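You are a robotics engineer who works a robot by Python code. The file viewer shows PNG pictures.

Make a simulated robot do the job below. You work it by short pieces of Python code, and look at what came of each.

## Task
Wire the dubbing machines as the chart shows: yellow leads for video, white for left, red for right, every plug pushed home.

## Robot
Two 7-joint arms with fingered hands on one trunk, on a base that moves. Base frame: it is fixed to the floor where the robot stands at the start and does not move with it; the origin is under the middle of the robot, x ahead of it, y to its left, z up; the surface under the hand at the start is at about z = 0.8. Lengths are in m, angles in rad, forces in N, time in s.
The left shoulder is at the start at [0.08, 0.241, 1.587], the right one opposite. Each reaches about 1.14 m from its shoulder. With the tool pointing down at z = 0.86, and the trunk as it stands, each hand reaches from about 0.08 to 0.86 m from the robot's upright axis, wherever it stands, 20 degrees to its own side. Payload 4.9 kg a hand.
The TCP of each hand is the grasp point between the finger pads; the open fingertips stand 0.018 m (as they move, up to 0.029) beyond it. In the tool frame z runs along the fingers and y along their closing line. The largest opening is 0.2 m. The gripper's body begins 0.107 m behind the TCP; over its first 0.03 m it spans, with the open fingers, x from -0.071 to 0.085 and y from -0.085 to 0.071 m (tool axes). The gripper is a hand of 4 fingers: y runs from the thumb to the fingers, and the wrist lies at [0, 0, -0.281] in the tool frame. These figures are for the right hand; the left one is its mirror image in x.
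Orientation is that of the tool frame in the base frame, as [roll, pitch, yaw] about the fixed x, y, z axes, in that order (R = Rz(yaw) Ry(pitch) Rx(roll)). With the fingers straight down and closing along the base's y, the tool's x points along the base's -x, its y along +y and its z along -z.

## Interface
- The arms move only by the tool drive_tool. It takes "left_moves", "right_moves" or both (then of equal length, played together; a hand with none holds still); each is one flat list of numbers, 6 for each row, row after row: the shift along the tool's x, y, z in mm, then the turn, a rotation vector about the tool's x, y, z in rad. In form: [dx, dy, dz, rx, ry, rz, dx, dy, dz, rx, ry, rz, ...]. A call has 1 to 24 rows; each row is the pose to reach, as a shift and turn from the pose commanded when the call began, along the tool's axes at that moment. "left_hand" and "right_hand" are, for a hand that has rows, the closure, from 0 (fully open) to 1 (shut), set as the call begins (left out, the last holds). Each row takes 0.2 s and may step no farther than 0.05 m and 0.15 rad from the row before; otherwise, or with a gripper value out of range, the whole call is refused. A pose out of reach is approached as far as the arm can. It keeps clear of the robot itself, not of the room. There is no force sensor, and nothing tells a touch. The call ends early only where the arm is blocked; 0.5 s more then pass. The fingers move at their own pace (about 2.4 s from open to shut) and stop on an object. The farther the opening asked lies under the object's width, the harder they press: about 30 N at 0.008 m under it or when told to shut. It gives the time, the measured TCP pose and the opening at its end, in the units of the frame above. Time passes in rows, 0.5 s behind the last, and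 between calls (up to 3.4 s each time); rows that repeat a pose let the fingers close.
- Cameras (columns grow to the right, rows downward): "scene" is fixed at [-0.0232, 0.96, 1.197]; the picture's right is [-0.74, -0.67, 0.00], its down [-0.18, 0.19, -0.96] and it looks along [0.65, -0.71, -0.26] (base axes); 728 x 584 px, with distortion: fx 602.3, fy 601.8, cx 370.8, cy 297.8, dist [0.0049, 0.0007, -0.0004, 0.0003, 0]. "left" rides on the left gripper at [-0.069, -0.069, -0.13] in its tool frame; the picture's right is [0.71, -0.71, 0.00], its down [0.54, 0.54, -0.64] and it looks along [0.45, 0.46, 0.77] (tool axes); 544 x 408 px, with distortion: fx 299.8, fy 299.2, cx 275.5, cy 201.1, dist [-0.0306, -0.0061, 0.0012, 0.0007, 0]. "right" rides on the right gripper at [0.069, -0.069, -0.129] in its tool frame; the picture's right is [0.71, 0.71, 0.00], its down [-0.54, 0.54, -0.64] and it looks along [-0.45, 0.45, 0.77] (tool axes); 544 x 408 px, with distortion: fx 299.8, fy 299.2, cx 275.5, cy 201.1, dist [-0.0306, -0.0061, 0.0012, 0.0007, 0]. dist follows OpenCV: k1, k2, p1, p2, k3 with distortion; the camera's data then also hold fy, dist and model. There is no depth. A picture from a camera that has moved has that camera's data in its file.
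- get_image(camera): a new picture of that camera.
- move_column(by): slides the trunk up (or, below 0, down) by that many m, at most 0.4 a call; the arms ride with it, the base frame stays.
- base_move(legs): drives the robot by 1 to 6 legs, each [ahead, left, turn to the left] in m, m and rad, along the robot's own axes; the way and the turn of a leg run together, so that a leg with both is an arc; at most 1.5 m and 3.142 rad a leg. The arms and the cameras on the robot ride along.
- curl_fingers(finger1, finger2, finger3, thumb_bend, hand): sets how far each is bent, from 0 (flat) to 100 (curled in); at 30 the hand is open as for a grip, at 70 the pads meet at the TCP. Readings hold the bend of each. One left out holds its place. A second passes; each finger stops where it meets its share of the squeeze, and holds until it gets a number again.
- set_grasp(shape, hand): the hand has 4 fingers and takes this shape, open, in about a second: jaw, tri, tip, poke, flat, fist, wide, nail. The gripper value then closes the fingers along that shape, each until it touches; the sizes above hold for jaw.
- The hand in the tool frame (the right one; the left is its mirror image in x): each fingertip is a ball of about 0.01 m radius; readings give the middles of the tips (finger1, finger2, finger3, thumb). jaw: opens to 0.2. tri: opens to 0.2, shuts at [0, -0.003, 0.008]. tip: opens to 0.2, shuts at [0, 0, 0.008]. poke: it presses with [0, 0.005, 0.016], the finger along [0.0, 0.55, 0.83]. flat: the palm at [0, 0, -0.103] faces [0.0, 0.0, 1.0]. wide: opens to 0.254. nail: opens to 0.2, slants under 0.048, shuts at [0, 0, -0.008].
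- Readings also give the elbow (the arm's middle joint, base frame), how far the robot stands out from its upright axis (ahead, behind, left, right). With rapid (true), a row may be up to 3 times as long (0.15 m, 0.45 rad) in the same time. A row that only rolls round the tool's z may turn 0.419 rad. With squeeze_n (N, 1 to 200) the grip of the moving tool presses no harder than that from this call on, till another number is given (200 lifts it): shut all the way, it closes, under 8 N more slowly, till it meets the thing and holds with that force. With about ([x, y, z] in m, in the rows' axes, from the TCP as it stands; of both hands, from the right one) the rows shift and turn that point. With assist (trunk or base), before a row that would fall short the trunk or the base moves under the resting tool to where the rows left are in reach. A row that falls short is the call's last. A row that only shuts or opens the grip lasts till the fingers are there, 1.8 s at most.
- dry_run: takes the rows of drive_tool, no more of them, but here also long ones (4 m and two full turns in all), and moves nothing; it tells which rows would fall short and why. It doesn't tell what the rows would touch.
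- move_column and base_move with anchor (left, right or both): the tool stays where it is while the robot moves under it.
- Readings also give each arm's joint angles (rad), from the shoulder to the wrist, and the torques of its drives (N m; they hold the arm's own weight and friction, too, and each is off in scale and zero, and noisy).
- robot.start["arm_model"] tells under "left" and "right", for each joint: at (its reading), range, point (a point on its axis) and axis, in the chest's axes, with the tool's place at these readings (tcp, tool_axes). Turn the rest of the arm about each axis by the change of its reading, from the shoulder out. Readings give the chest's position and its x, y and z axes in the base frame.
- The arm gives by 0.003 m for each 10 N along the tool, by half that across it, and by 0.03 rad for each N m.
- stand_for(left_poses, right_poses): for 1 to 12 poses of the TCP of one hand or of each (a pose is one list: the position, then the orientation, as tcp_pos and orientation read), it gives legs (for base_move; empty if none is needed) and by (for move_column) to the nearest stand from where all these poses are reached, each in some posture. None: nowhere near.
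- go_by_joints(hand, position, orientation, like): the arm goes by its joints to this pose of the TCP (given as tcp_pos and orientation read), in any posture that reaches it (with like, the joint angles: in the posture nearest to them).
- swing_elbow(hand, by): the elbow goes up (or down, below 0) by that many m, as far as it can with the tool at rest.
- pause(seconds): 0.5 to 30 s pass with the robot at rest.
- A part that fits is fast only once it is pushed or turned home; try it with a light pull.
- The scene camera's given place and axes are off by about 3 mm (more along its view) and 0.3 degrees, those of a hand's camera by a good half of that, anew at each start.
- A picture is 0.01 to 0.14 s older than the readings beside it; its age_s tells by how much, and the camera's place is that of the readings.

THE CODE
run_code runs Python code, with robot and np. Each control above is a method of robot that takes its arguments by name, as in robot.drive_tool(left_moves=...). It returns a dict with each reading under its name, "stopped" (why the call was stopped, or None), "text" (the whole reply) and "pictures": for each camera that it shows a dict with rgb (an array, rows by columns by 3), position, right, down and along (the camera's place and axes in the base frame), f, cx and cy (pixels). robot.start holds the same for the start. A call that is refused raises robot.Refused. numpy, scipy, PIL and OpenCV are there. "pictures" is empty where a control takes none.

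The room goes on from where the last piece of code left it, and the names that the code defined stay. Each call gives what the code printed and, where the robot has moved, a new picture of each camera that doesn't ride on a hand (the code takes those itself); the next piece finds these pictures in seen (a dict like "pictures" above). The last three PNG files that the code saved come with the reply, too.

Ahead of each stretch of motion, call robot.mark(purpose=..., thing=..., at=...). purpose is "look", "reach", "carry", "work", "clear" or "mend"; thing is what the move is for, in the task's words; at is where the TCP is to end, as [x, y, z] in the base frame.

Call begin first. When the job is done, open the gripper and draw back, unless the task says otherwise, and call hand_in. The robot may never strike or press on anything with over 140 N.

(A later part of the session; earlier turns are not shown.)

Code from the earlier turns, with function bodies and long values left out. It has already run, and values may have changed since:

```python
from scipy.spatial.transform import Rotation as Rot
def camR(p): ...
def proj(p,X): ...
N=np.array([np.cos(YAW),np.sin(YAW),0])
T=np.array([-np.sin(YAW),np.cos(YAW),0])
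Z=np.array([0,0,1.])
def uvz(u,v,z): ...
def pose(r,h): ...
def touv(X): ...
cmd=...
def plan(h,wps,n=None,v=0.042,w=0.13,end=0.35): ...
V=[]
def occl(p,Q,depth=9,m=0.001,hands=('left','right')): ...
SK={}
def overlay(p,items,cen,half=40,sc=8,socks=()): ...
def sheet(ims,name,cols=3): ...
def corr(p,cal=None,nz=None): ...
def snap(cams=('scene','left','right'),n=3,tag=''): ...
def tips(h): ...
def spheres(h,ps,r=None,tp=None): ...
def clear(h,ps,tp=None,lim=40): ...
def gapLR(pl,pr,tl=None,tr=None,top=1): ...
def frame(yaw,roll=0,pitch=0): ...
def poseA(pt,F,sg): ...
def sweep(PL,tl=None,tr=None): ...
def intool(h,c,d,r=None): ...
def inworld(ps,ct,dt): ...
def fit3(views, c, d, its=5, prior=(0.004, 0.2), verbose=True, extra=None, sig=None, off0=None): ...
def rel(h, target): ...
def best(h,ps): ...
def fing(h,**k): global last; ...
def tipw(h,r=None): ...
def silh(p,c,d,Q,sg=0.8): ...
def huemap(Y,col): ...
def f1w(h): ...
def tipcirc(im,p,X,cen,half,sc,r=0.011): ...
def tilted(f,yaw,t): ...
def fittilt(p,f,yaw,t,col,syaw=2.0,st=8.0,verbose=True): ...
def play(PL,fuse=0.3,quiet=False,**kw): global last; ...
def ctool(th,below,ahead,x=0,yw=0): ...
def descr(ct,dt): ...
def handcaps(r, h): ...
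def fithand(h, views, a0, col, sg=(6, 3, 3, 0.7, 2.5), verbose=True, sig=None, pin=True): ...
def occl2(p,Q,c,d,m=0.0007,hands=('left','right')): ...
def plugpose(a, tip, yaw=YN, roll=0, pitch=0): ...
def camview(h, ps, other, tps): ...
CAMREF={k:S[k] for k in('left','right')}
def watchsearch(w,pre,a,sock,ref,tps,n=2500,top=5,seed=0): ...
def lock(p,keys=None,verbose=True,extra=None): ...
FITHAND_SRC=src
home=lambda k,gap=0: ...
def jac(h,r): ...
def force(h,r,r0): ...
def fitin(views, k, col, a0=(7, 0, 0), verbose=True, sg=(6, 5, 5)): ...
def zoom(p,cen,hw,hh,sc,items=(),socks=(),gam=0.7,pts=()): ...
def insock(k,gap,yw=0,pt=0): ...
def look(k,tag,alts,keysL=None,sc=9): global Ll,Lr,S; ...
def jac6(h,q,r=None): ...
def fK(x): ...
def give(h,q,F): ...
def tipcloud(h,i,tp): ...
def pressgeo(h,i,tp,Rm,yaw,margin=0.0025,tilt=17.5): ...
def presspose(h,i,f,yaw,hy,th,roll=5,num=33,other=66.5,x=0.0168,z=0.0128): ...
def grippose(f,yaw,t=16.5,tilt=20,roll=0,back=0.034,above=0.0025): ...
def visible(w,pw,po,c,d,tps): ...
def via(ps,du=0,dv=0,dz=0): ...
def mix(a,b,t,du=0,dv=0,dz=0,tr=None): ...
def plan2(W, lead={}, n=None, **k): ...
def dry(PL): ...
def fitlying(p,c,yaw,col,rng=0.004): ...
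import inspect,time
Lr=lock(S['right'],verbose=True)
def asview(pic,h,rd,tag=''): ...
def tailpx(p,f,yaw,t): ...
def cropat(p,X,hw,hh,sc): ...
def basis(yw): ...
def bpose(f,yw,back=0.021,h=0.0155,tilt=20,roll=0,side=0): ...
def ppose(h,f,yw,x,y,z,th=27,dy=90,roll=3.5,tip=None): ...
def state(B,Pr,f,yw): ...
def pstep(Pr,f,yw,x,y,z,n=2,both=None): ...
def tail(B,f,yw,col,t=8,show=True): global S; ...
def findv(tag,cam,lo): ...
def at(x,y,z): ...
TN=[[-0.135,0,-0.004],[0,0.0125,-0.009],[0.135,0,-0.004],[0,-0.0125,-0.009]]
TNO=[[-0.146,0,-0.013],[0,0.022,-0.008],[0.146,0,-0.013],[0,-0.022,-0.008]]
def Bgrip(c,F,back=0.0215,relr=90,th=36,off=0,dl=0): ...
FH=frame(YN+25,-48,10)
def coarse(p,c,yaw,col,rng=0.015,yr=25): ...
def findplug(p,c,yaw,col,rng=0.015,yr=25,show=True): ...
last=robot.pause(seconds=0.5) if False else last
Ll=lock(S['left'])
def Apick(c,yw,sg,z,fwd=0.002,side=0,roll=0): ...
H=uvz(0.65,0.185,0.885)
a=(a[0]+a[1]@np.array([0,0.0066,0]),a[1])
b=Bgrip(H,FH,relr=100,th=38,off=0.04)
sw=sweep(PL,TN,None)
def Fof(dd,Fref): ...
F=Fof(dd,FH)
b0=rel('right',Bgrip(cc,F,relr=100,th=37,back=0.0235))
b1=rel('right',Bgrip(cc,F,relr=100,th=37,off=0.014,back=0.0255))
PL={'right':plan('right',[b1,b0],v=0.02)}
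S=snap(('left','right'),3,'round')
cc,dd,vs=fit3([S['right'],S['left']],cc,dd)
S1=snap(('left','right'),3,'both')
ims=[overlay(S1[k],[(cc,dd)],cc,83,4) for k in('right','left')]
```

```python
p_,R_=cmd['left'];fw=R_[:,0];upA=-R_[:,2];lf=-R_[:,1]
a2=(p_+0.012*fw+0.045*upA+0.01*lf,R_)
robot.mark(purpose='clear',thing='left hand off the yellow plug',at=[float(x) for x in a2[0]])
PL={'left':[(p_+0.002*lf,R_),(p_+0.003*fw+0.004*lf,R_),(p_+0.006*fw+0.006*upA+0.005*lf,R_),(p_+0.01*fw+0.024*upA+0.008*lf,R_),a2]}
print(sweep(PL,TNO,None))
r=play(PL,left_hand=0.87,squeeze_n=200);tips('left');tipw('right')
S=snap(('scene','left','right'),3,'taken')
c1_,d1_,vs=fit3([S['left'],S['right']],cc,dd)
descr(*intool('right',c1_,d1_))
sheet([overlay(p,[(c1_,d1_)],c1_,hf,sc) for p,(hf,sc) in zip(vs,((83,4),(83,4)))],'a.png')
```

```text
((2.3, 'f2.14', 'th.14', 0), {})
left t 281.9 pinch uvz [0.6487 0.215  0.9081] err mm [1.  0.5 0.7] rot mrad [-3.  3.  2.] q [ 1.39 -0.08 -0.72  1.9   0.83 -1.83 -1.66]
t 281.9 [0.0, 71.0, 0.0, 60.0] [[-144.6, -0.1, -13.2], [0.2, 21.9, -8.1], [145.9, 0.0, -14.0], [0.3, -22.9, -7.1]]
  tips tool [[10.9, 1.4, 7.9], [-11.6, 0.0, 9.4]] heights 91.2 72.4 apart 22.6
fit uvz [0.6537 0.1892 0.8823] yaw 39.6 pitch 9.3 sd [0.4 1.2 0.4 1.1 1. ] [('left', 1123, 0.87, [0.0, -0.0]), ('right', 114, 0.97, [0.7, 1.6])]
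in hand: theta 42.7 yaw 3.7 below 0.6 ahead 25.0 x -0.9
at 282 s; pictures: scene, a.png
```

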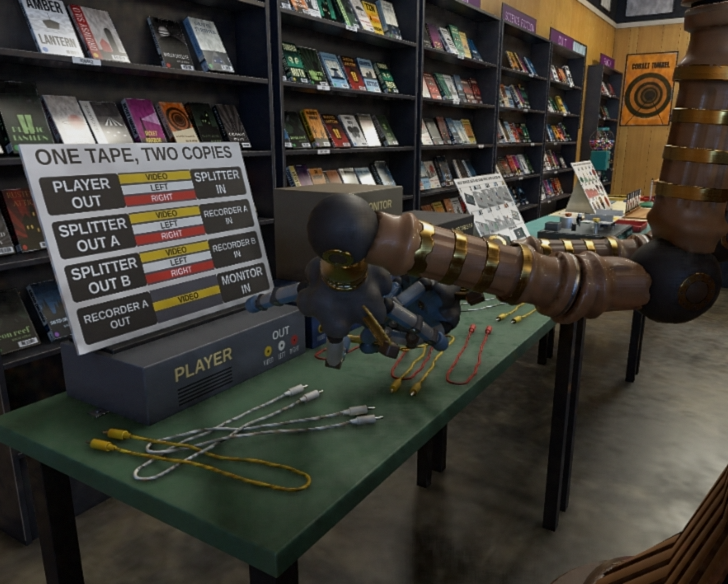

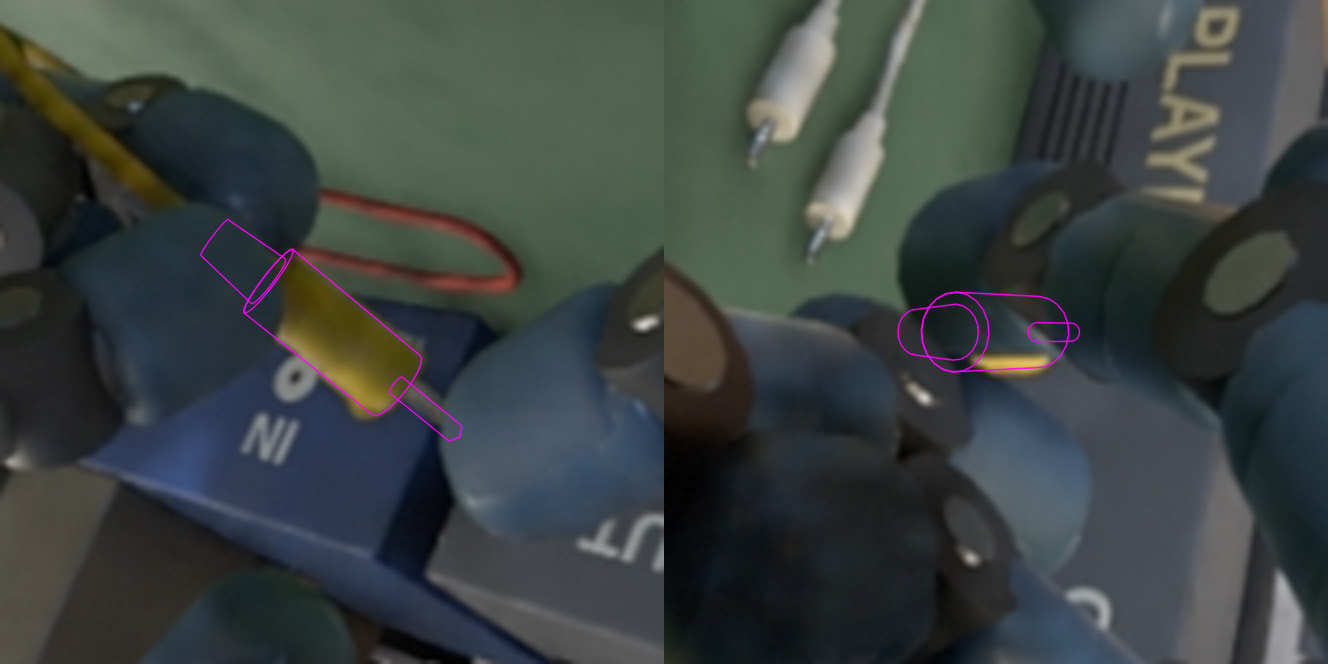

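```python
exec(FITHAND_SRC)
aH,vs=fithand('right',[S['right'],S['left']],[42,0.5,24,-0.5,3],'Y',sg=(5,1.5,2,0.7,3))
CAMREF['left']=S['left']
TNO=[[-0.146,0,-0.013],[0,0.022,-0.008],[0.146,0,-0.013],[0,-0.022,-0.008]]
TB=[[0.011,0,0.008],[0,-0.024,-0.06],[-0.011,0,0.008],[0,0.017,-0.018]]
pL=S['left'];gx,gy=np.meshgrid(np.arange(0,544,4),np.arange(0,408,4));Qg=np.c_[gx.ravel(),gy.ravel()].astype(float)
OWN=occl(pL,Qg,9,0.004,hands=('left',)).reshape(gx.shape)
pp,Rm=pose(pL['read'],'left');CT=Rm.T@(pL['position']-pp);CR=Rm.T@camR(pL)
def freeline(o,X,ps,tp=TB,h='right'):
    C,rad=spheres(h,ps,None,tp);D=X-o;L=np.linalg.norm(D);D=D/L;t=np.clip((C-o)@D,0,L);return (np.linalg.norm(C-o-t[:,None]*D,axis=1)-rad).min()
def wsearch(k,pb,ref,n=6000,seed=0,top=5,gapmin=22):
    rs=np.random.RandomState(seed);X=np.array(SK[k]);out=[];Rr=Rot.from_matrix(ref[1])
    pts=np.array([X,X-0.02*N,X-0.035*N])
    for i in range(n):
        az=rs.uniform(42,72);el=rs.uniform(12,50);L=rs.uniform(0.16,0.27)
        o=X+L*(np.cos(np.radians(el))*(-np.cos(np.radians(az))*N+np.sin(np.radians(az))*T)+np.sin(np.radians(el))*Z)
        Rm=(Rot.from_rotvec(rs.randn(3)*0.45)*Rr).as_matrix();cc_=(pts-o)@(Rm@CR)
        if (cc_[:,2]<0.05).any(): continue
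        q=cc_[:,:2]/cc_[:,2:]*300+[275,201]
        if (q<25).any() or (q>[520,385]).any() or OWN[(q[:,1]/4).astype(int),(q[:,0]/4).astype(int)].any(): continue
        ps=(o-Rm@CT,Rm)
        if min(freeline(o,x,pb) for x in pts)<0.005: continue
        cl=clear('left',ps,TNO,60)
        if any(v[0]<(45 if kk=='table' else 20) for kk,v in cl.items()): continue
        g_=gapLR(ps,pb,TNO,TB)[0][0]
        if g_<gapmin: continue
        rot=(Rot.from_matrix(Rm)*Rr.inv()).magnitude()
        out.append((L*4+rot*0.5+np.linalg.norm(ps[0]-ref[0])*1.0+abs(az-52)*0.004,ps,(round(az),round(el),round(L,3),round(rot,2),np.round(q[0]).tolist(),g_,cl)))
    out.sort(key=lambda o:o[0]);return out[:top]
pb=plugpose(aH,np.array(SK['pY'])-0.004*N);print(clear('right',pb,TB),best('right',pb))
t0=time.time();W_=wsearch('pY',pb,cmd['left'],40000)
for sc,ps,inf in W_: print(round(sc,2),touv(ps[0]),np.round(np.degrees(Rot.from_matrix(ps[1]@np.diag([1,-1,-1])).as_euler('xyz'))),inf,best('left',ps))
print(time.time()-t0,touv(cmd['left'][0]))
```

```text
in hand theta 40.1 below -0.3 ahead 24.3 x -1.5 yaw -0.1 [('right', 281, [-0.0, 0.0]), ('left', 1207, [3.0, -0.5])] sd [1.1 0.7 1.  0.6 1.2]
in hand theta 40.9 below 2.3 ahead 23.8 x -1.2 yaw 1.9 [('right', 146, [-0.0, 0.1]), ('left', 1213, [0.8, 1.4])] sd [0.4 0.4 0.8 0.4 0.6]
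{'table': (25.4, 'f1.14')} err 0.1 q [-0.79  0.54 -0.29  1.   -0.51 -1.22  1.22] elbow [ 0.38 -0.07  1.11]
11.47221040725708 [0.6446 0.2196 0.9129]
at 282 s; pictures: none, as the robot has not moved
```

```python
def wsearch(k,pb,ref,n=6000,seed=0,top=5,gapmin=22,tp=TNO,Lr=(0.18,0.4),azr=(35,75),sd=0.5):
    rs=np.random.RandomState(seed);X=np.array(SK[k]);out=[];Rr=Rot.from_matrix(ref[1]);st=np.zeros(5,int)
    pts=np.array([X,X-0.02*N,X-0.032*N])
    for i in range(n):
        az=rs.uniform(*azr);el=rs.uniform(8,55);L=rs.uniform(*Lr)
        o=X+L*(np.cos(np.radians(el))*(-np.cos(np.radians(az))*N+np.sin(np.radians(az))*T)+np.sin(np.radians(el))*Z)
        Rm=(Rot.from_rotvec(rs.randn(3)*sd)*Rr).as_matrix();cc_=(pts-o)@(Rm@CR)
        if (cc_[:,2]<0.05).any(): continue
        q=cc_[:,:2]/cc_[:,2:]*300+[275,201]
        if (q<25).any() or (q>[520,385]).any() or OWN[(q[:,1]/4).astype(int),(q[:,0]/4).astype(int)].any(): continue
        st[0]+=1;ps=(o-Rm@CT,Rm)
        if min(freeline(o,x,pb) for x in pts)<0.003: continue
        st[1]+=1;cl=clear('left',ps,tp,60)
        if any(v[0]<(35 if kk=='table' else 15) for kk,v in cl.items()): continue
        st[2]+=1;g_=gapLR(ps,pb,tp,TB)[0][0]
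        if g_<gapmin: continue
        st[3]+=1;rot=(Rot.from_matrix(Rm)*Rr.inv()).magnitude()
        out.append((L*4+rot*0.5+np.linalg.norm(ps[0]-ref[0])*1.0+abs(az-52)*0.004,ps,(round(az),round(el),round(L,3),round(rot,2),np.round(q[0]).tolist(),g_,cl)))
    print(st);out.sort(key=lambda o:o[0]);return out[:top]
for tp in(TNO,[TNO[0],TNO[1],[0.047,0,0.008],TNO[3]]):
  W_=wsearch('pY',pb,cmd['left'],40000,tp=tp)
  for sc,ps,inf in W_: print(round(sc,2),touv(ps[0]),np.round(np.degrees(Rot.from_matrix(ps[1]@np.diag([1,-1,-1])).as_euler('xyz'))),inf,best('left',ps))
X=np.array(SK['pY'])
for el in(0,15,30,45,60): print(el,[int(1e3*min(freeline(X+0.3*(np.cos(np.radians(el))*(-np.cos(np.radians(az))*N+np.sin(np.radians(az))*T)+np.sin(np.radians(el))*Z),x,pb) for x in(X,X-0.02*N,X-0.03*N))) for az in range(20,90,10)])
```

```text
[7409 4248  817  438    0]
1.63 [0.7555 0.3072 0.909 ] [-59. -26.   7.] (65, 10, 0.278, 0.65, [323.0, 88.0], 22.9, {'player': (29.3, 'th.4'), 'chart': (17.9, 'f3.14'), 'table': (40.1, 'f1.14')}) err 0.2 q [ 0.55  0.51  0.18  1.    0.92 -1.99 -2.41] elbow [0.34 0.35 1.11]
1.63 [0.744  0.3009 0.97  ] [-54. -11.  11.] (58, 27, 0.312, 0.44, [353.0, 69.0], 30.4, {'chart': (15.4, 'f3.14')}) err 0.1 q [ 0.8   0.47 -0.28  1.3   1.1  -1.99 -1.86] elbow [0.3  0.37 1.1 ]
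1.63 [0.7368 0.3031 0.9753] [-57. -14.  14.] (56, 25, 0.314, 0.44, [360.0, 52.0], 28.8, {'chart': (25.6, 'f3.14')}) err 0.1 q [ 0.8   0.44 -0.22  1.33  1.13 -1.99 -1.89] elbow [0.29 0.36 1.09]
1.64 [0.7532 0.316  0.9555] [-51.  12.  30.] (53, 30, 0.323, 0.39, [311.0, 108.0], 23.0, {'player': (35.0, 'f3.14'), 'chart': (15.6, 'f3.14')}) err 0.1 q [ 0.72  0.49 -0.17  1.26  0.99 -1.99 -1.42] elbow [0.31 0.36 1.1 ]
1.71 [0.7566 0.3074 0.9128] [-62. -28.  -1.] (70, 10, 0.273, 0.81, [346.0, 80.0], 26.4, {'player': (15.5, 'th.4'), 'chart': (18.9, 'f3.14'), 'table': (39.8, 'f1.14')}) err 0.2 q [ 0.67  0.64 -0.1   0.76  1.06 -1.99 -2.53] elbow [0.35 0.4  1.14]
[7409 4248 1841  946    0]
1.52 [0.7907 0.3286 0.9052] [-44. -26.  24.] (60, 16, 0.285, 0.34, [207.0, 104.0], 31.2, {'player': (15.8, 'th.13'), 'table': (39.3, 'f1.14')}) err 0.1 q [ 0.49  0.31  0.18  1.42  0.82 -1.68 -2.07] elbow [0.29 0.29 1.06]
1.56 [0.8146 0.2481 0.9575] [-55.  28.  47.] (43, 43, 0.247, 0.71, [383.0, 74.0], 29.2, {'player': (28.7, 'f3.14'), 'chart': (45.0, 'f3.4')}) err 0.1 q [ 0.34  0.46  0.29  1.24  0.92 -1.89 -1.05] elbow [0.35 0.3  1.09]
1.57 [0.8194 0.2485 0.9578] [-45.  30.  44.] (52, 48, 0.258, 0.71, [362.0, 88.0], 37.7, {'player': (26.3, 'f3.14'), 'chart': (29.9, 'f3.4')}) err 0.1 q [ 0.35  0.57  0.22  1.13  0.78 -1.99 -1.07] elbow [0.39 0.32 1.12]
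1.6 [0.7681 0.2949 0.9576] [-49.   1.  14.] (61, 31, 0.3, 0.42, [333.0, 98.0], 32.4, {'player': (49.6, 'f3.14'), 'chart': (55.4, 'f3.4')}) err 0.1 q [ 0.72  0.56 -0.29  1.19  1.01 -1.99 -1.7 ] elbow [0.33 0.38 1.12]
1.6 [0.7965 0.2473 0.9724] [-52.  27.  39.] (47, 44, 0.271, 0.66, [386.0, 99.0], 32.1, {'player': (43.7, 'f3.14'), 'chart': (49.5, 'f3.4')}) err 0.1 q [ 0.45  0.51  0.1   1.21  0.96 -1.99 -1.09] elbow [0.36 0.33 1.11]
0 [-8, -10, -6, -1, 3, 7, 10]
15 [-12, -10, -8, 0, 4, 7, 10]
30 [-19, -11, -6, 4, 7, 9, 12]
45 [-15, -8, 8, 10, 11, 12, 13]
60 [-3, 5, 8, 11, 14, 14, 15]
at 282 s; pictures: none, as the robot has not moved
```

```python
wA=poseA(uvz(0.725,0.31,0.965),frame(22,-55,14),1)
p=camview('left',wA,pb,{'left':TNO,'right':TB});X=np.array(SK['pY']);print(proj(p,np.array([X,X-0.03*N])),[round(freeline(p['position'],x,pb)*1e3,1) for x in(X,X-0.02*N,X-0.03*N)],clear('left',wA,TNO,60),gapLR(wA,pb,TNO,TB),best('left',wA))
pb6=plugpose(aH,X-0.006*N)
WR=[mix(cmd['right'],plugpose(aH,X-0.04*N+0.01*Z),0.55,tr=0.7,dz=0.012),plugpose(aH,X-0.022*N+0.002*Z),pb6]
PL=plan2({'left':[mix(cmd['left'],wA,0.5,du=-0.02,dv=0.02),wA],'right':WR},lead={'right':2});print(len(PL['left']),sweep(PL,TNO,TB));dry(PL)
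```

```text
[[333.4782  68.9798]
 [313.7083  50.9206]] [np.float64(20.8), np.float64(7.8), np.float64(0.8)] {'chart': (41.3, 'f3.14')} [(21.6, 'f1.14', 'cam')] err 0.1 q [ 0.58  0.33  0.13  1.47  0.98 -1.99 -1.86] elbow [0.28 0.3  1.07]
12 ((-9.0, 'f1.14', 'cam', 9), {})
every row is in reach
at 282 s; pictures: scene
```

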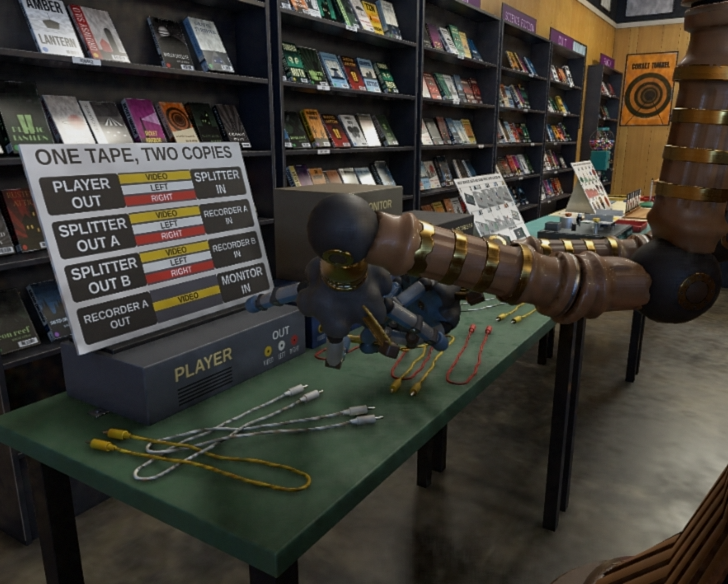

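```python
wA=poseA(uvz(0.735,0.335,0.962),frame(14,-55,14),1)
p=camview('left',wA,pb,{'left':TNO,'right':TB});print(proj(p,np.array([X,X-0.03*N])),[round(freeline(p['position'],x,pb)*1e3,1) for x in(X,X-0.02*N,X-0.03*N)],clear('left',wA,TNO,60),gapLR(wA,pb,TNO,TB),best('left',wA))
PL=plan2({'left':[mix(cmd['left'],wA,0.5,du=-0.02,dv=0.02),wA],'right':WR},lead={'right':2});sw=sweep(PL,TNO,TB);print(len(PL['left']),sw)
def sock(k,a0,col,tag,sg=(4,1,1,0.5,1.5),sc=(7,9)):
    global S,Lr,Ll
    S=snap(('left','right'),4,tag)
    Lr=lock(S['right'],[x for x in SK if x!=k]);Ll=lock(S['left'],[x for x in SK if x!=k])
    hp={**Ll.get('hp',{}),**Lr.get('hp',{})};Lr['hp']=Ll['hp']=hp
    a,vs=fithand('right',[Lr,Ll],a0,col,sg=sg,sig=[1e-4,0.0005])
    pr=hp.get('right') or pose(last,'right');c_,d_=inworld(pr,*ctool(*a));e=touv(c_+0.027*d_-SK[k])*1e3
    print('pin tip - socket',np.round(e,1),'yaw %.1f pitch %.1f'%(np.degrees(np.arctan2(d_@T,d_@N)),np.degrees(np.arcsin(d_[2]))))
    X=np.array(SK[k])
    sheet([zoom(vs[0],X-0.02*N,56,42,sc[0],[(c_,d_)],[X]),zoom(vs[1],X-0.015*N,44,33,sc[1],[(c_,d_)],[X]),zoom(vs[0],X-0.02*N,56,42,sc[0]),zoom(vs[1],X-0.015*N,44,33,sc[1])],'o.png',2)
    return a,pr
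if sw[0][0]>8:
    robot.mark(purpose='carry',thing='yellow lead plug, to Player OUT video',at=[float(x) for x in pb6[0]])
    r=play(PL);tipw('right')
    a1,pr=sock('pY',aH,'Y','pre')
```

```text
[[327.9126  76.1491]
 [306.0832  59.9537]] [np.float64(28.5), np.float64(12.9), np.float64(4.9)] {'chart': (27.1, 'f3.14')} [(35.4, 'f1.14', 'cam')] err 0.1 q [ 0.8   0.46 -0.18  1.27  1.07 -1.99 -1.96] elbow [0.29 0.37 1.09]
12 ((26.4, 'f1.14', 'cam', 10), {})
left t 284.8 pinch uvz [0.7357 0.3258 0.9559] err mm [-1.5 -0.3 -0. ] rot mrad [-2. -0.  2.] q [ 1.15  0.52 -0.74  1.3   1.34 -1.81 -1.88]
right t 284.8 pinch uvz [0.7625 0.2097 0.8362] err mm [ 0.1  1.2 -0.9] rot mrad [-2. -1.  1.] q [-0.51  0.64 -0.88  1.03 -0.23 -1.31  1.41]
  tips tool [[10.9, 1.4, 7.9], [-11.6, 0.0, 9.4]] heights 38.5 36.5 apart 22.6
no sockets
left lock mm [-0.7 -0.1 -0.6] mrad [ 0.5  1.2 -0.9] [('pW', [-0.0, -0.1]), ('pR', [-0.1, -0.0])]
in hand theta 27.0 below 6.7 ahead 23.4 x 1.6 yaw 3.7 [('right', 281, [0.1, -0.1]), ('left', 612, [-0.6, -0.8])] sd [1.2 0.6 0.6 0.4 0.9]
in hand theta 42.9 below 2.3 ahead 23.5 x -1.2 yaw 2.1 [('right', 139, [-0.0, -0.1]), ('left', 562, [-0.6, 0.9])] sd [1.  0.4 0.6 0.4 1.3]
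pin tip - socket [-6.2  1.5 -2.7] yaw 0.3 pitch -2.0
at 285 s; pictures: scene, o.png
```

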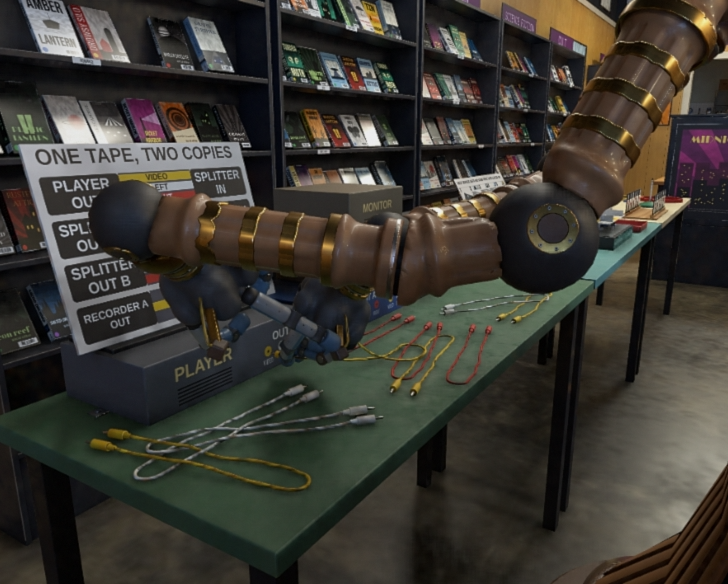

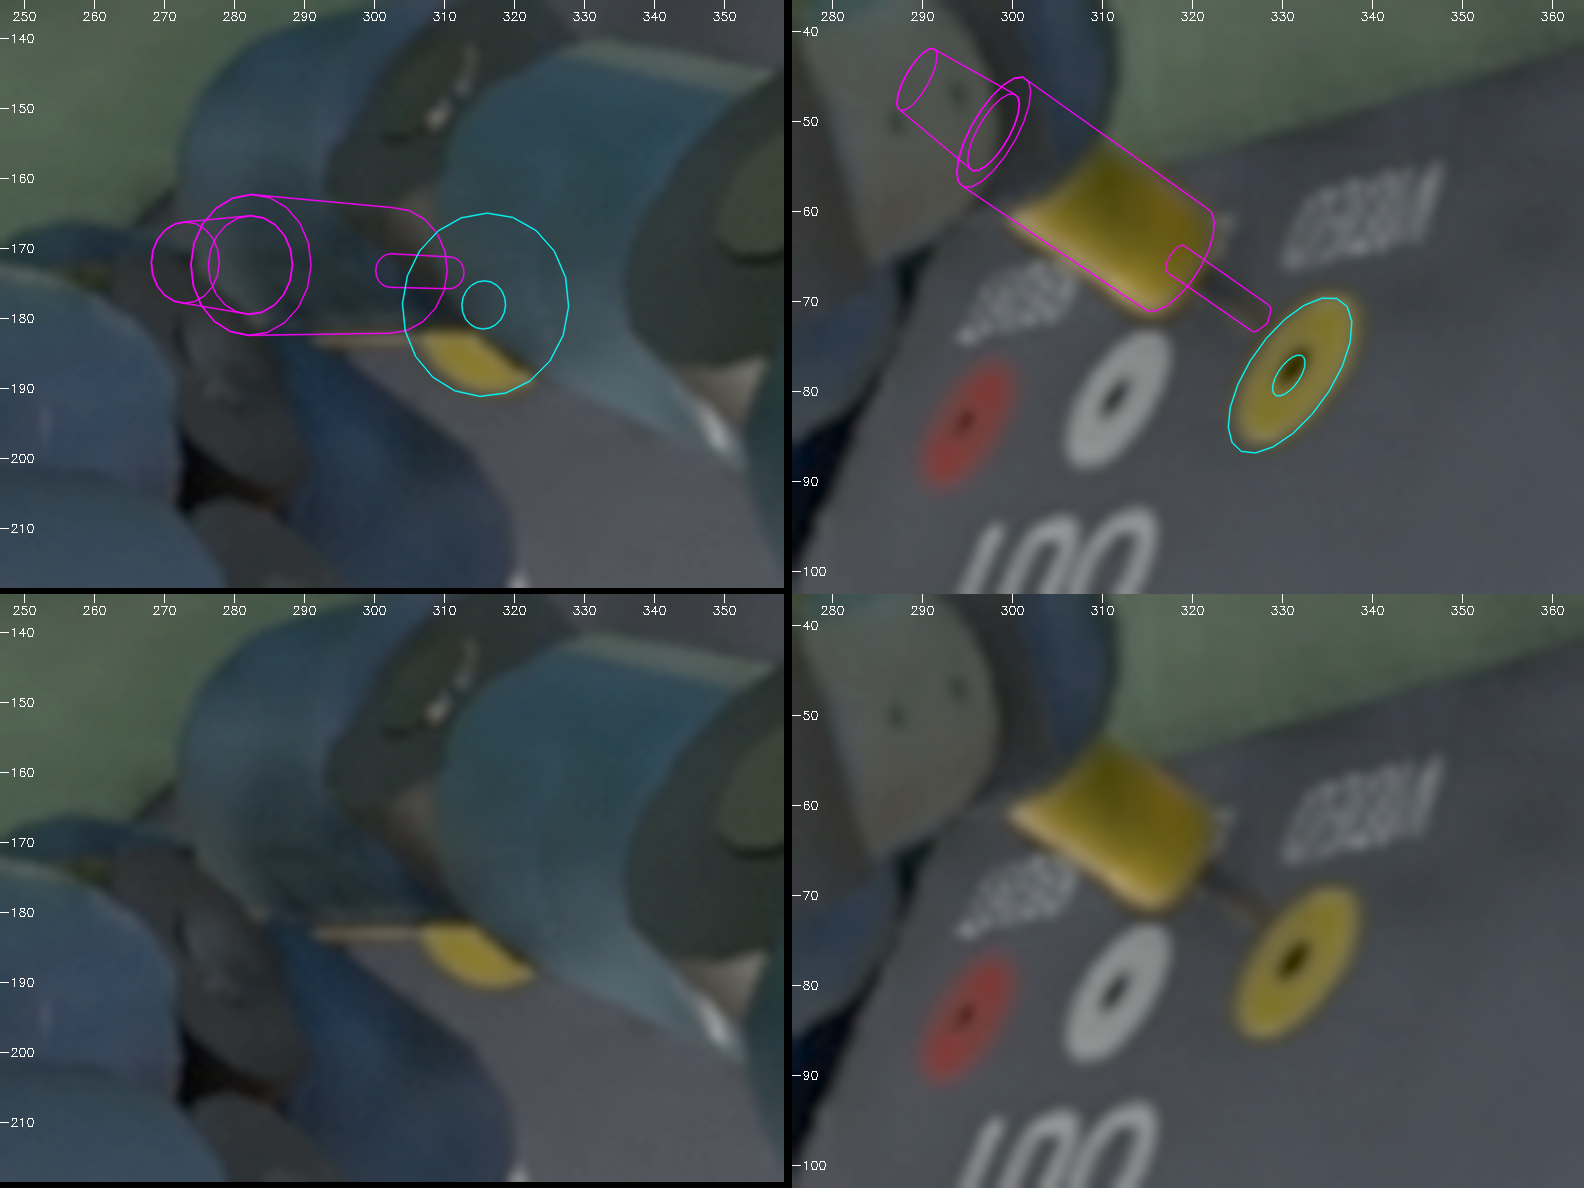

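```python
def shiftB(du,dv,dz,base=None):
    b=base or cmd['right'];return via(b,du*1e-3,dv*1e-3,dz*1e-3)
def wcrop(k,views,sc=8,hw=40,hh=30):
    X=np.array(SK[k]);return [zoom(p,X-0.012*N,hw,hh,sc) for p in views]
B0=shiftB(6.2,-0.9,1.8);r0=last
robot.mark(purpose='work',thing='yellow plug into Player OUT video',at=[float(x) for x in B0[0]+0.014*N])
r=play({'right':[shiftB(-3,0,0,B0),shiftB(0,0,0,B0),shiftB(3,0,0,B0),shiftB(6,0,0,B0)]},fuse=0);tipw('right');print(force('right',last,r0))
S=snap(('left','right'),3,'in6');Ll=lock(S['left'],[x for x in SK if x!='pY'])
sheet([zoom(Ll,X-0.012*N,40,30,9,[insock('pY',8)],[X]),zoom(S['right'],X-0.02*N,52,39,7)]+wcrop('pY',[Ll],9),'o.png',2)
```

```text
right t 286.0 pinch uvz [0.7743 0.209  0.8401] err mm [-0.3  1.   1.5] rot mrad [ 1. -0.  2.] q [-0.51  0.65 -0.87  1.01 -0.22 -1.29  1.4 ]
  tips tool [[9.4, -0.2, 8.2], [-11.6, -0.9, 8.6]] heights 41.1 40.4 apart 21.0
(array([ 2.4, -0.5,  0.8]), array([-0.18,  1.25, -0.05, -0.55,  0.02, -0.02,  0.02]))
no sockets
at 286 s; pictures: scene, o.png
```

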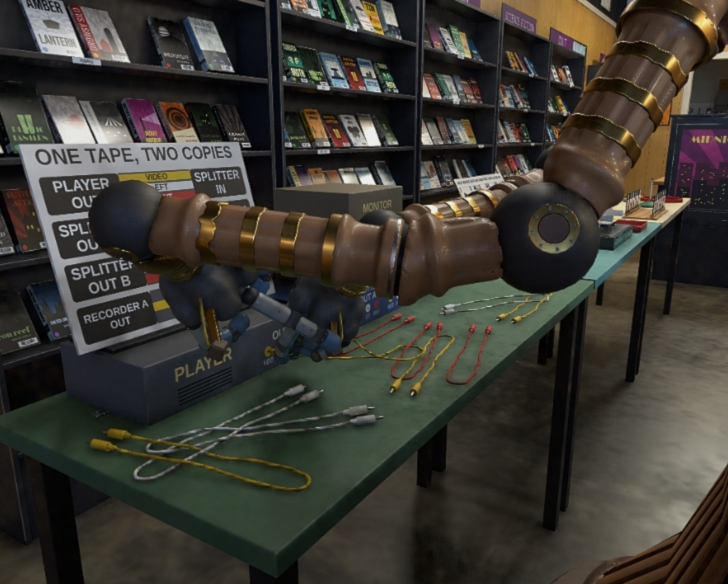

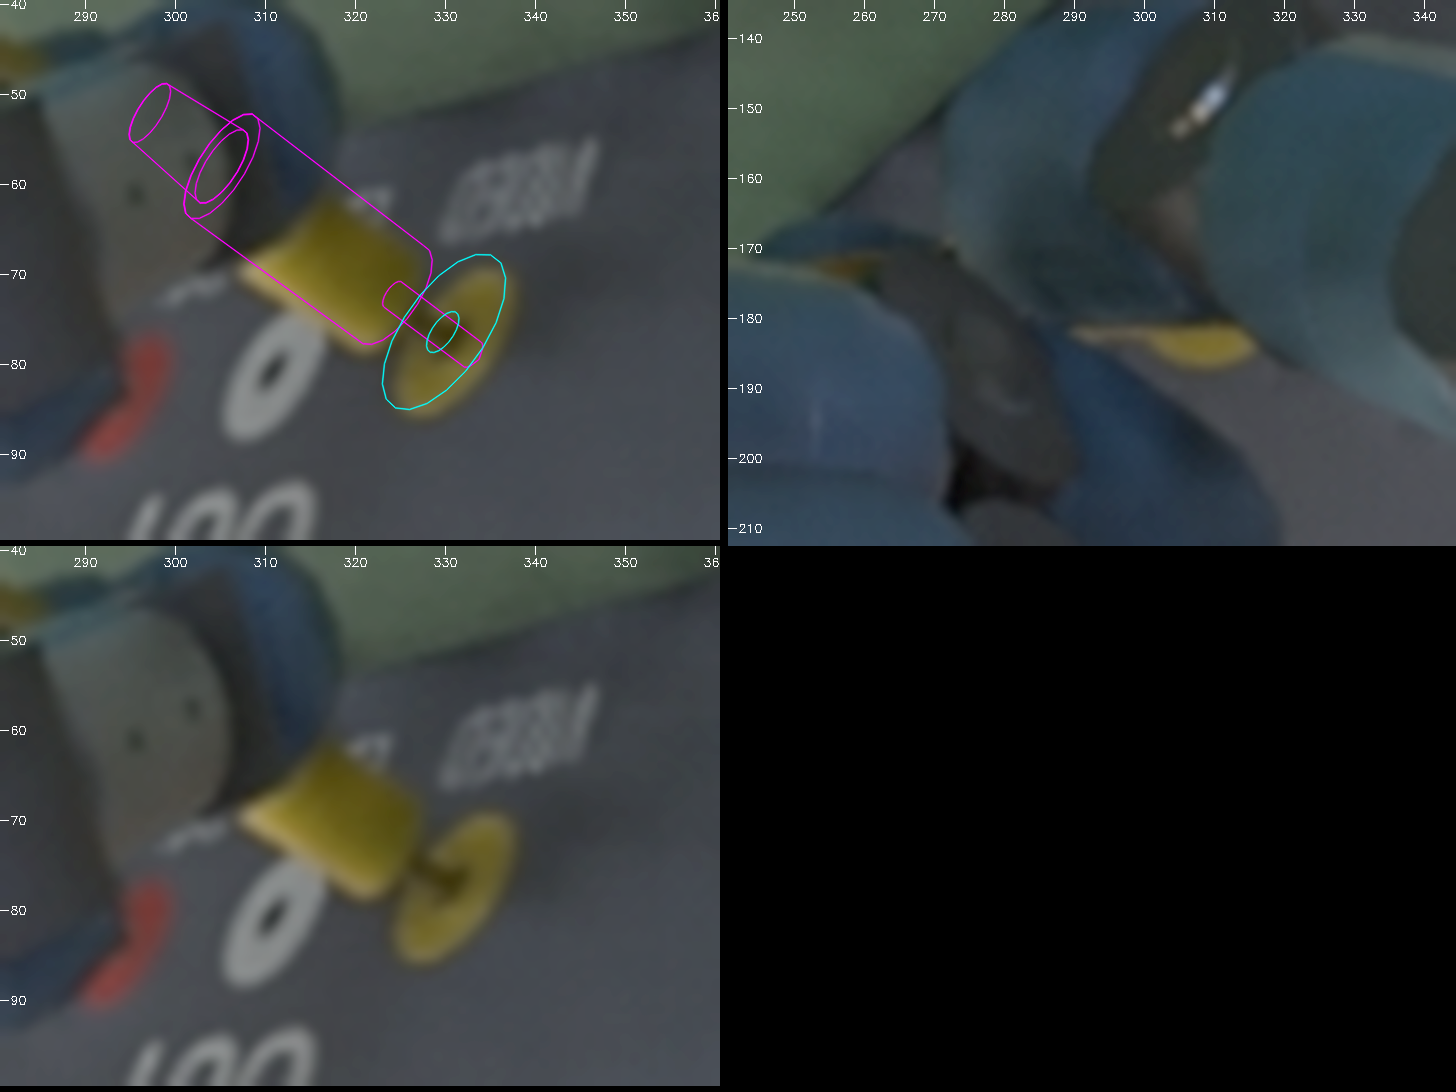

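```python
WATCH=None
def relock(p,ref):
    # the watcher stood still: keep its locked place, shifted by what the picture itself moved
    return dict(p,**{k:ref[k] for k in('position','right','down','along')})
gv=touv(give('right',last['right_joint angles'],15*N))*1e3;print('give',np.round(gv,1))
def pushrows(B0,gv,depths=(9,12,15,18,20),lower=0.8):
    o=[]
    for dp in depths:
        t=np.clip((dp-7.5)/(20-7.5),0,1);o.append(shiftB(dp,-gv[1]*t,-gv[2]*t-lower*min(1,t*3),B0))
    return o
Lref=V[[i for i,p in enumerate(V) if p['tag']=='pre' and p['cam']=='left'][-1]];Lref=lock(corr(Lref),['pW','pR','pY'])
r=play({'right':pushrows(B0,gv)},fuse=0);tipw('right');print(force('right',last,r0))
S=snap(('left','right'),3,'push');Ll=relock(S['left'],Lref)
sheet([zoom(Ll,X-0.012*N,40,30,9,[insock('pY',0)],[X]),zoom(S['right'],X-0.02*N,52,39,7)]+wcrop('pY',[Ll],9),'o.png',3)
```

```text
give [-5.9  3.4 -2.1]
left lock mm [-0.8 -0.1 -0.7] mrad [ 0.3  1.3 -0.8] [('pW', [0.0, -0.1]), ('pR', [-0.0, 0.0]), ('pY', [-0.1, -0.1])]
right t 287.3 pinch uvz [0.7842 0.206  0.841 ] err mm [-4.4  1.4  1.2] rot mrad [-1.  6.  8.] q [-0.5   0.66 -0.86  0.99 -0.21 -1.28  1.38]
  tips tool [[8.8, -3.8, 6.7], [-10.8, -5.5, 7.1]] heights 40.9 39.5 apart 19.7
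(array([12.3, -0.8,  0.6]), array([ 0.21,  1.95, -0.16, -0.2 ,  0.1 , -0.02,  0.01]))
at 287 s; pictures: scene
```

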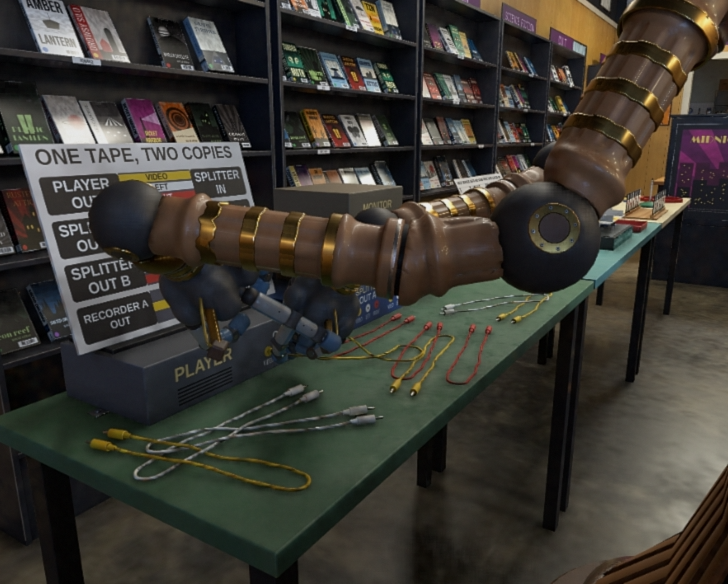

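```python
sheet([zoom(Ll,X-0.012*N,40,30,9,[insock('pY',0)],[X])]+wcrop('pY',[Ll],9),'o.png',2)
```

```text
at 287 s; pictures: o.png
```

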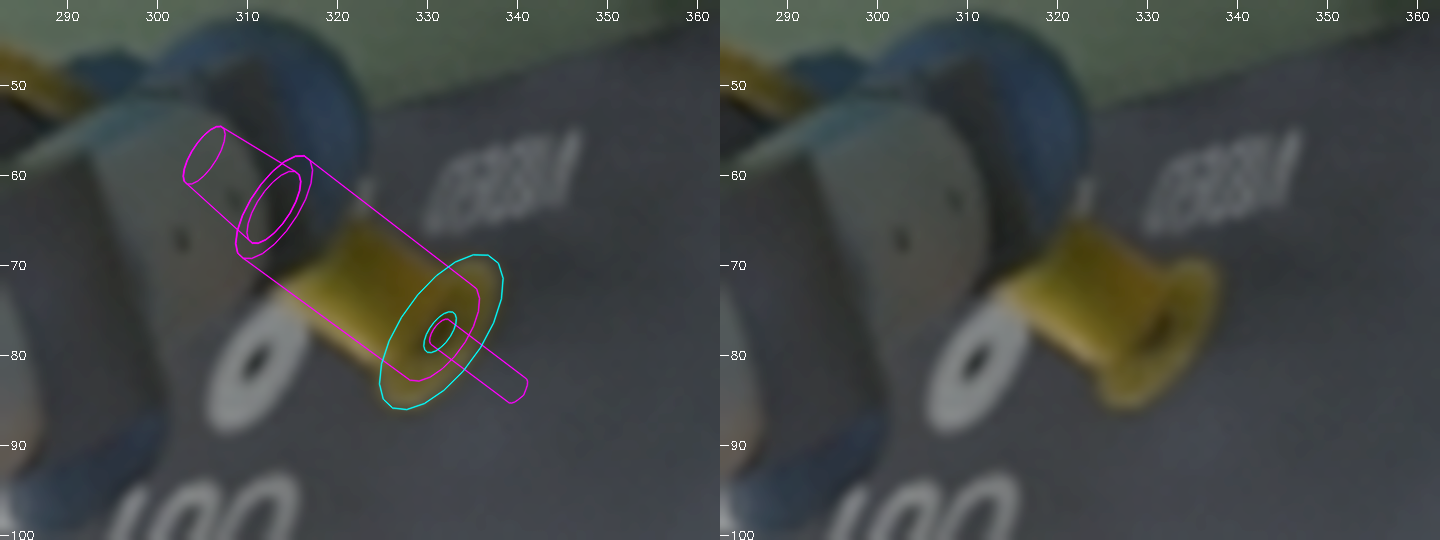

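```python
c1=cmd['right']
r=play({'right':[shiftB(2.5,-0.5,0,c1),shiftB(5,-1,0,c1)]},fuse=0);tipw('right');print(force('right',last,r0))
S=snap(('left','right'),3,'push');Ll=relock(S['left'],Lref)
sheet([zoom(Ll,X-0.012*N,40,30,9,[insock('pY',0)],[X])]+wcrop('pY',[Ll],9),'o.png',2)
```

```text
right t 288.2 pinch uvz [0.7865 0.2071 0.8397] err mm [-7.1  3.5 -0.1] rot mrad [-3.  1.  3.] q [-0.51  0.67 -0.86  0.97 -0.21 -1.27  1.39]
  tips tool [[9.1, -0.9, 7.3], [-11.2, -2.3, 7.9]] heights 41.0 39.7 apart 20.4
(array([15.1, -1.8,  3.8]), array([-0.04,  1.67, -0.69, -0.64,  0.02, -0.02,  0.09]))
at 288 s; pictures: scene, o.png
```

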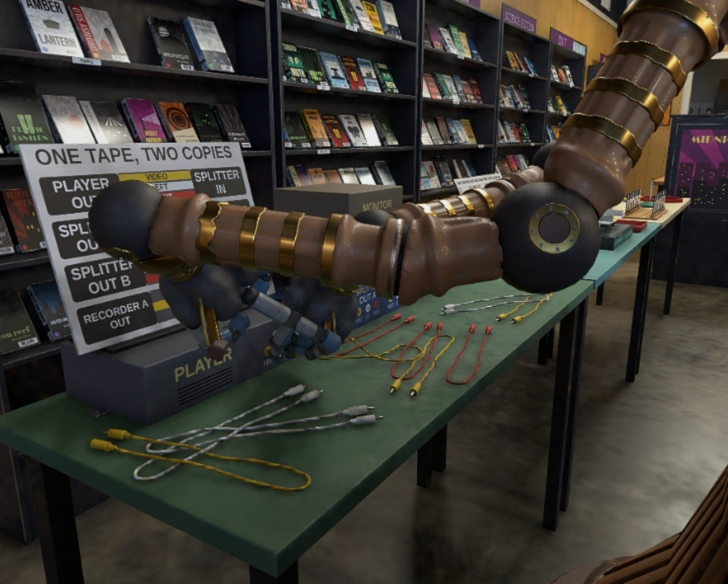

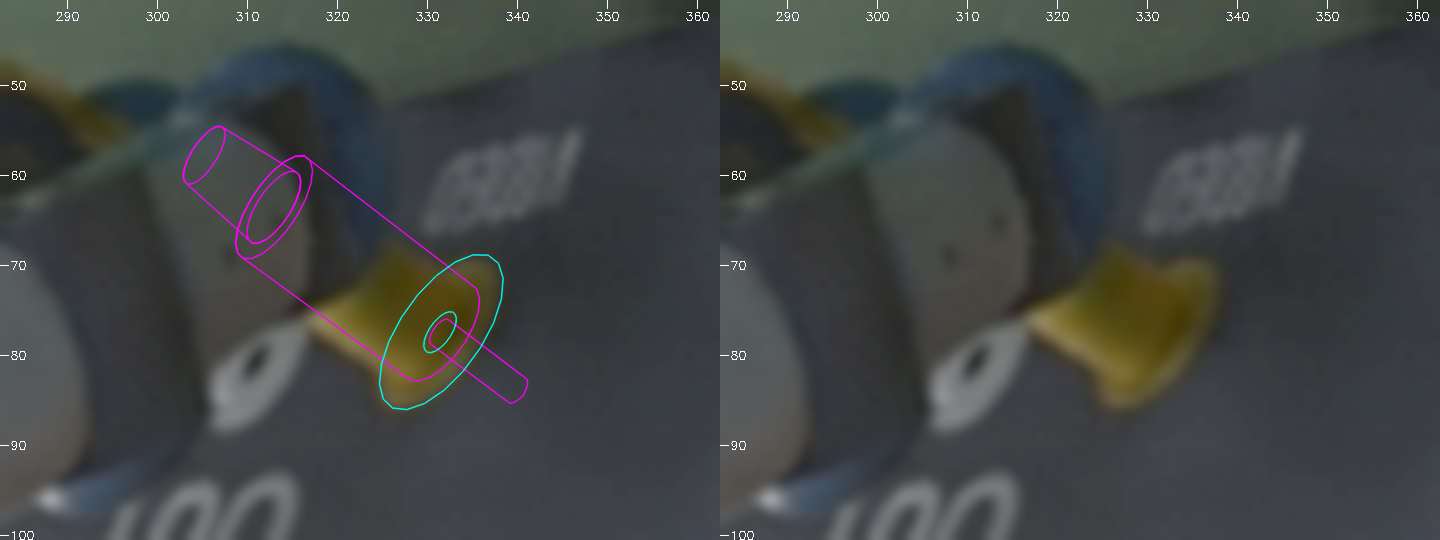

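```python
r=play({'right':[shiftB(19,-1.8,0,B0),shiftB(14,0,-1.2,B0),shiftB(11,0.8,-1.5,B0)]},fuse=0);tipw('right');print(force('right',last,r0))
S=snap(('left','right'),3,'pull');Ll=relock(S['left'],Lref)
sheet([zoom(Ll,X-0.012*N,40,30,9,[insock('pY',0)],[X])]+wcrop('pY',[Ll],9),'o.png',2)
```

```text
right t 289.1 pinch uvz [0.7782 0.2081 0.8359] err mm [-1.4 -0.6 -1.2] rot mrad [-2. -1. -0.] q [-0.5   0.67 -0.9   0.98 -0.2  -1.28  1.42]
  tips tool [[8.6, 7.0, 6.8], [-10.6, 5.6, 8.3]] heights 42.7 40.7 apart 19.3
(array([ 2.9, -0. ,  4.9]), array([-0.25,  1.74,  0.03, -0.73,  0.04, -0.02,  0.08]))
at 289 s; pictures: scene, o.png
```

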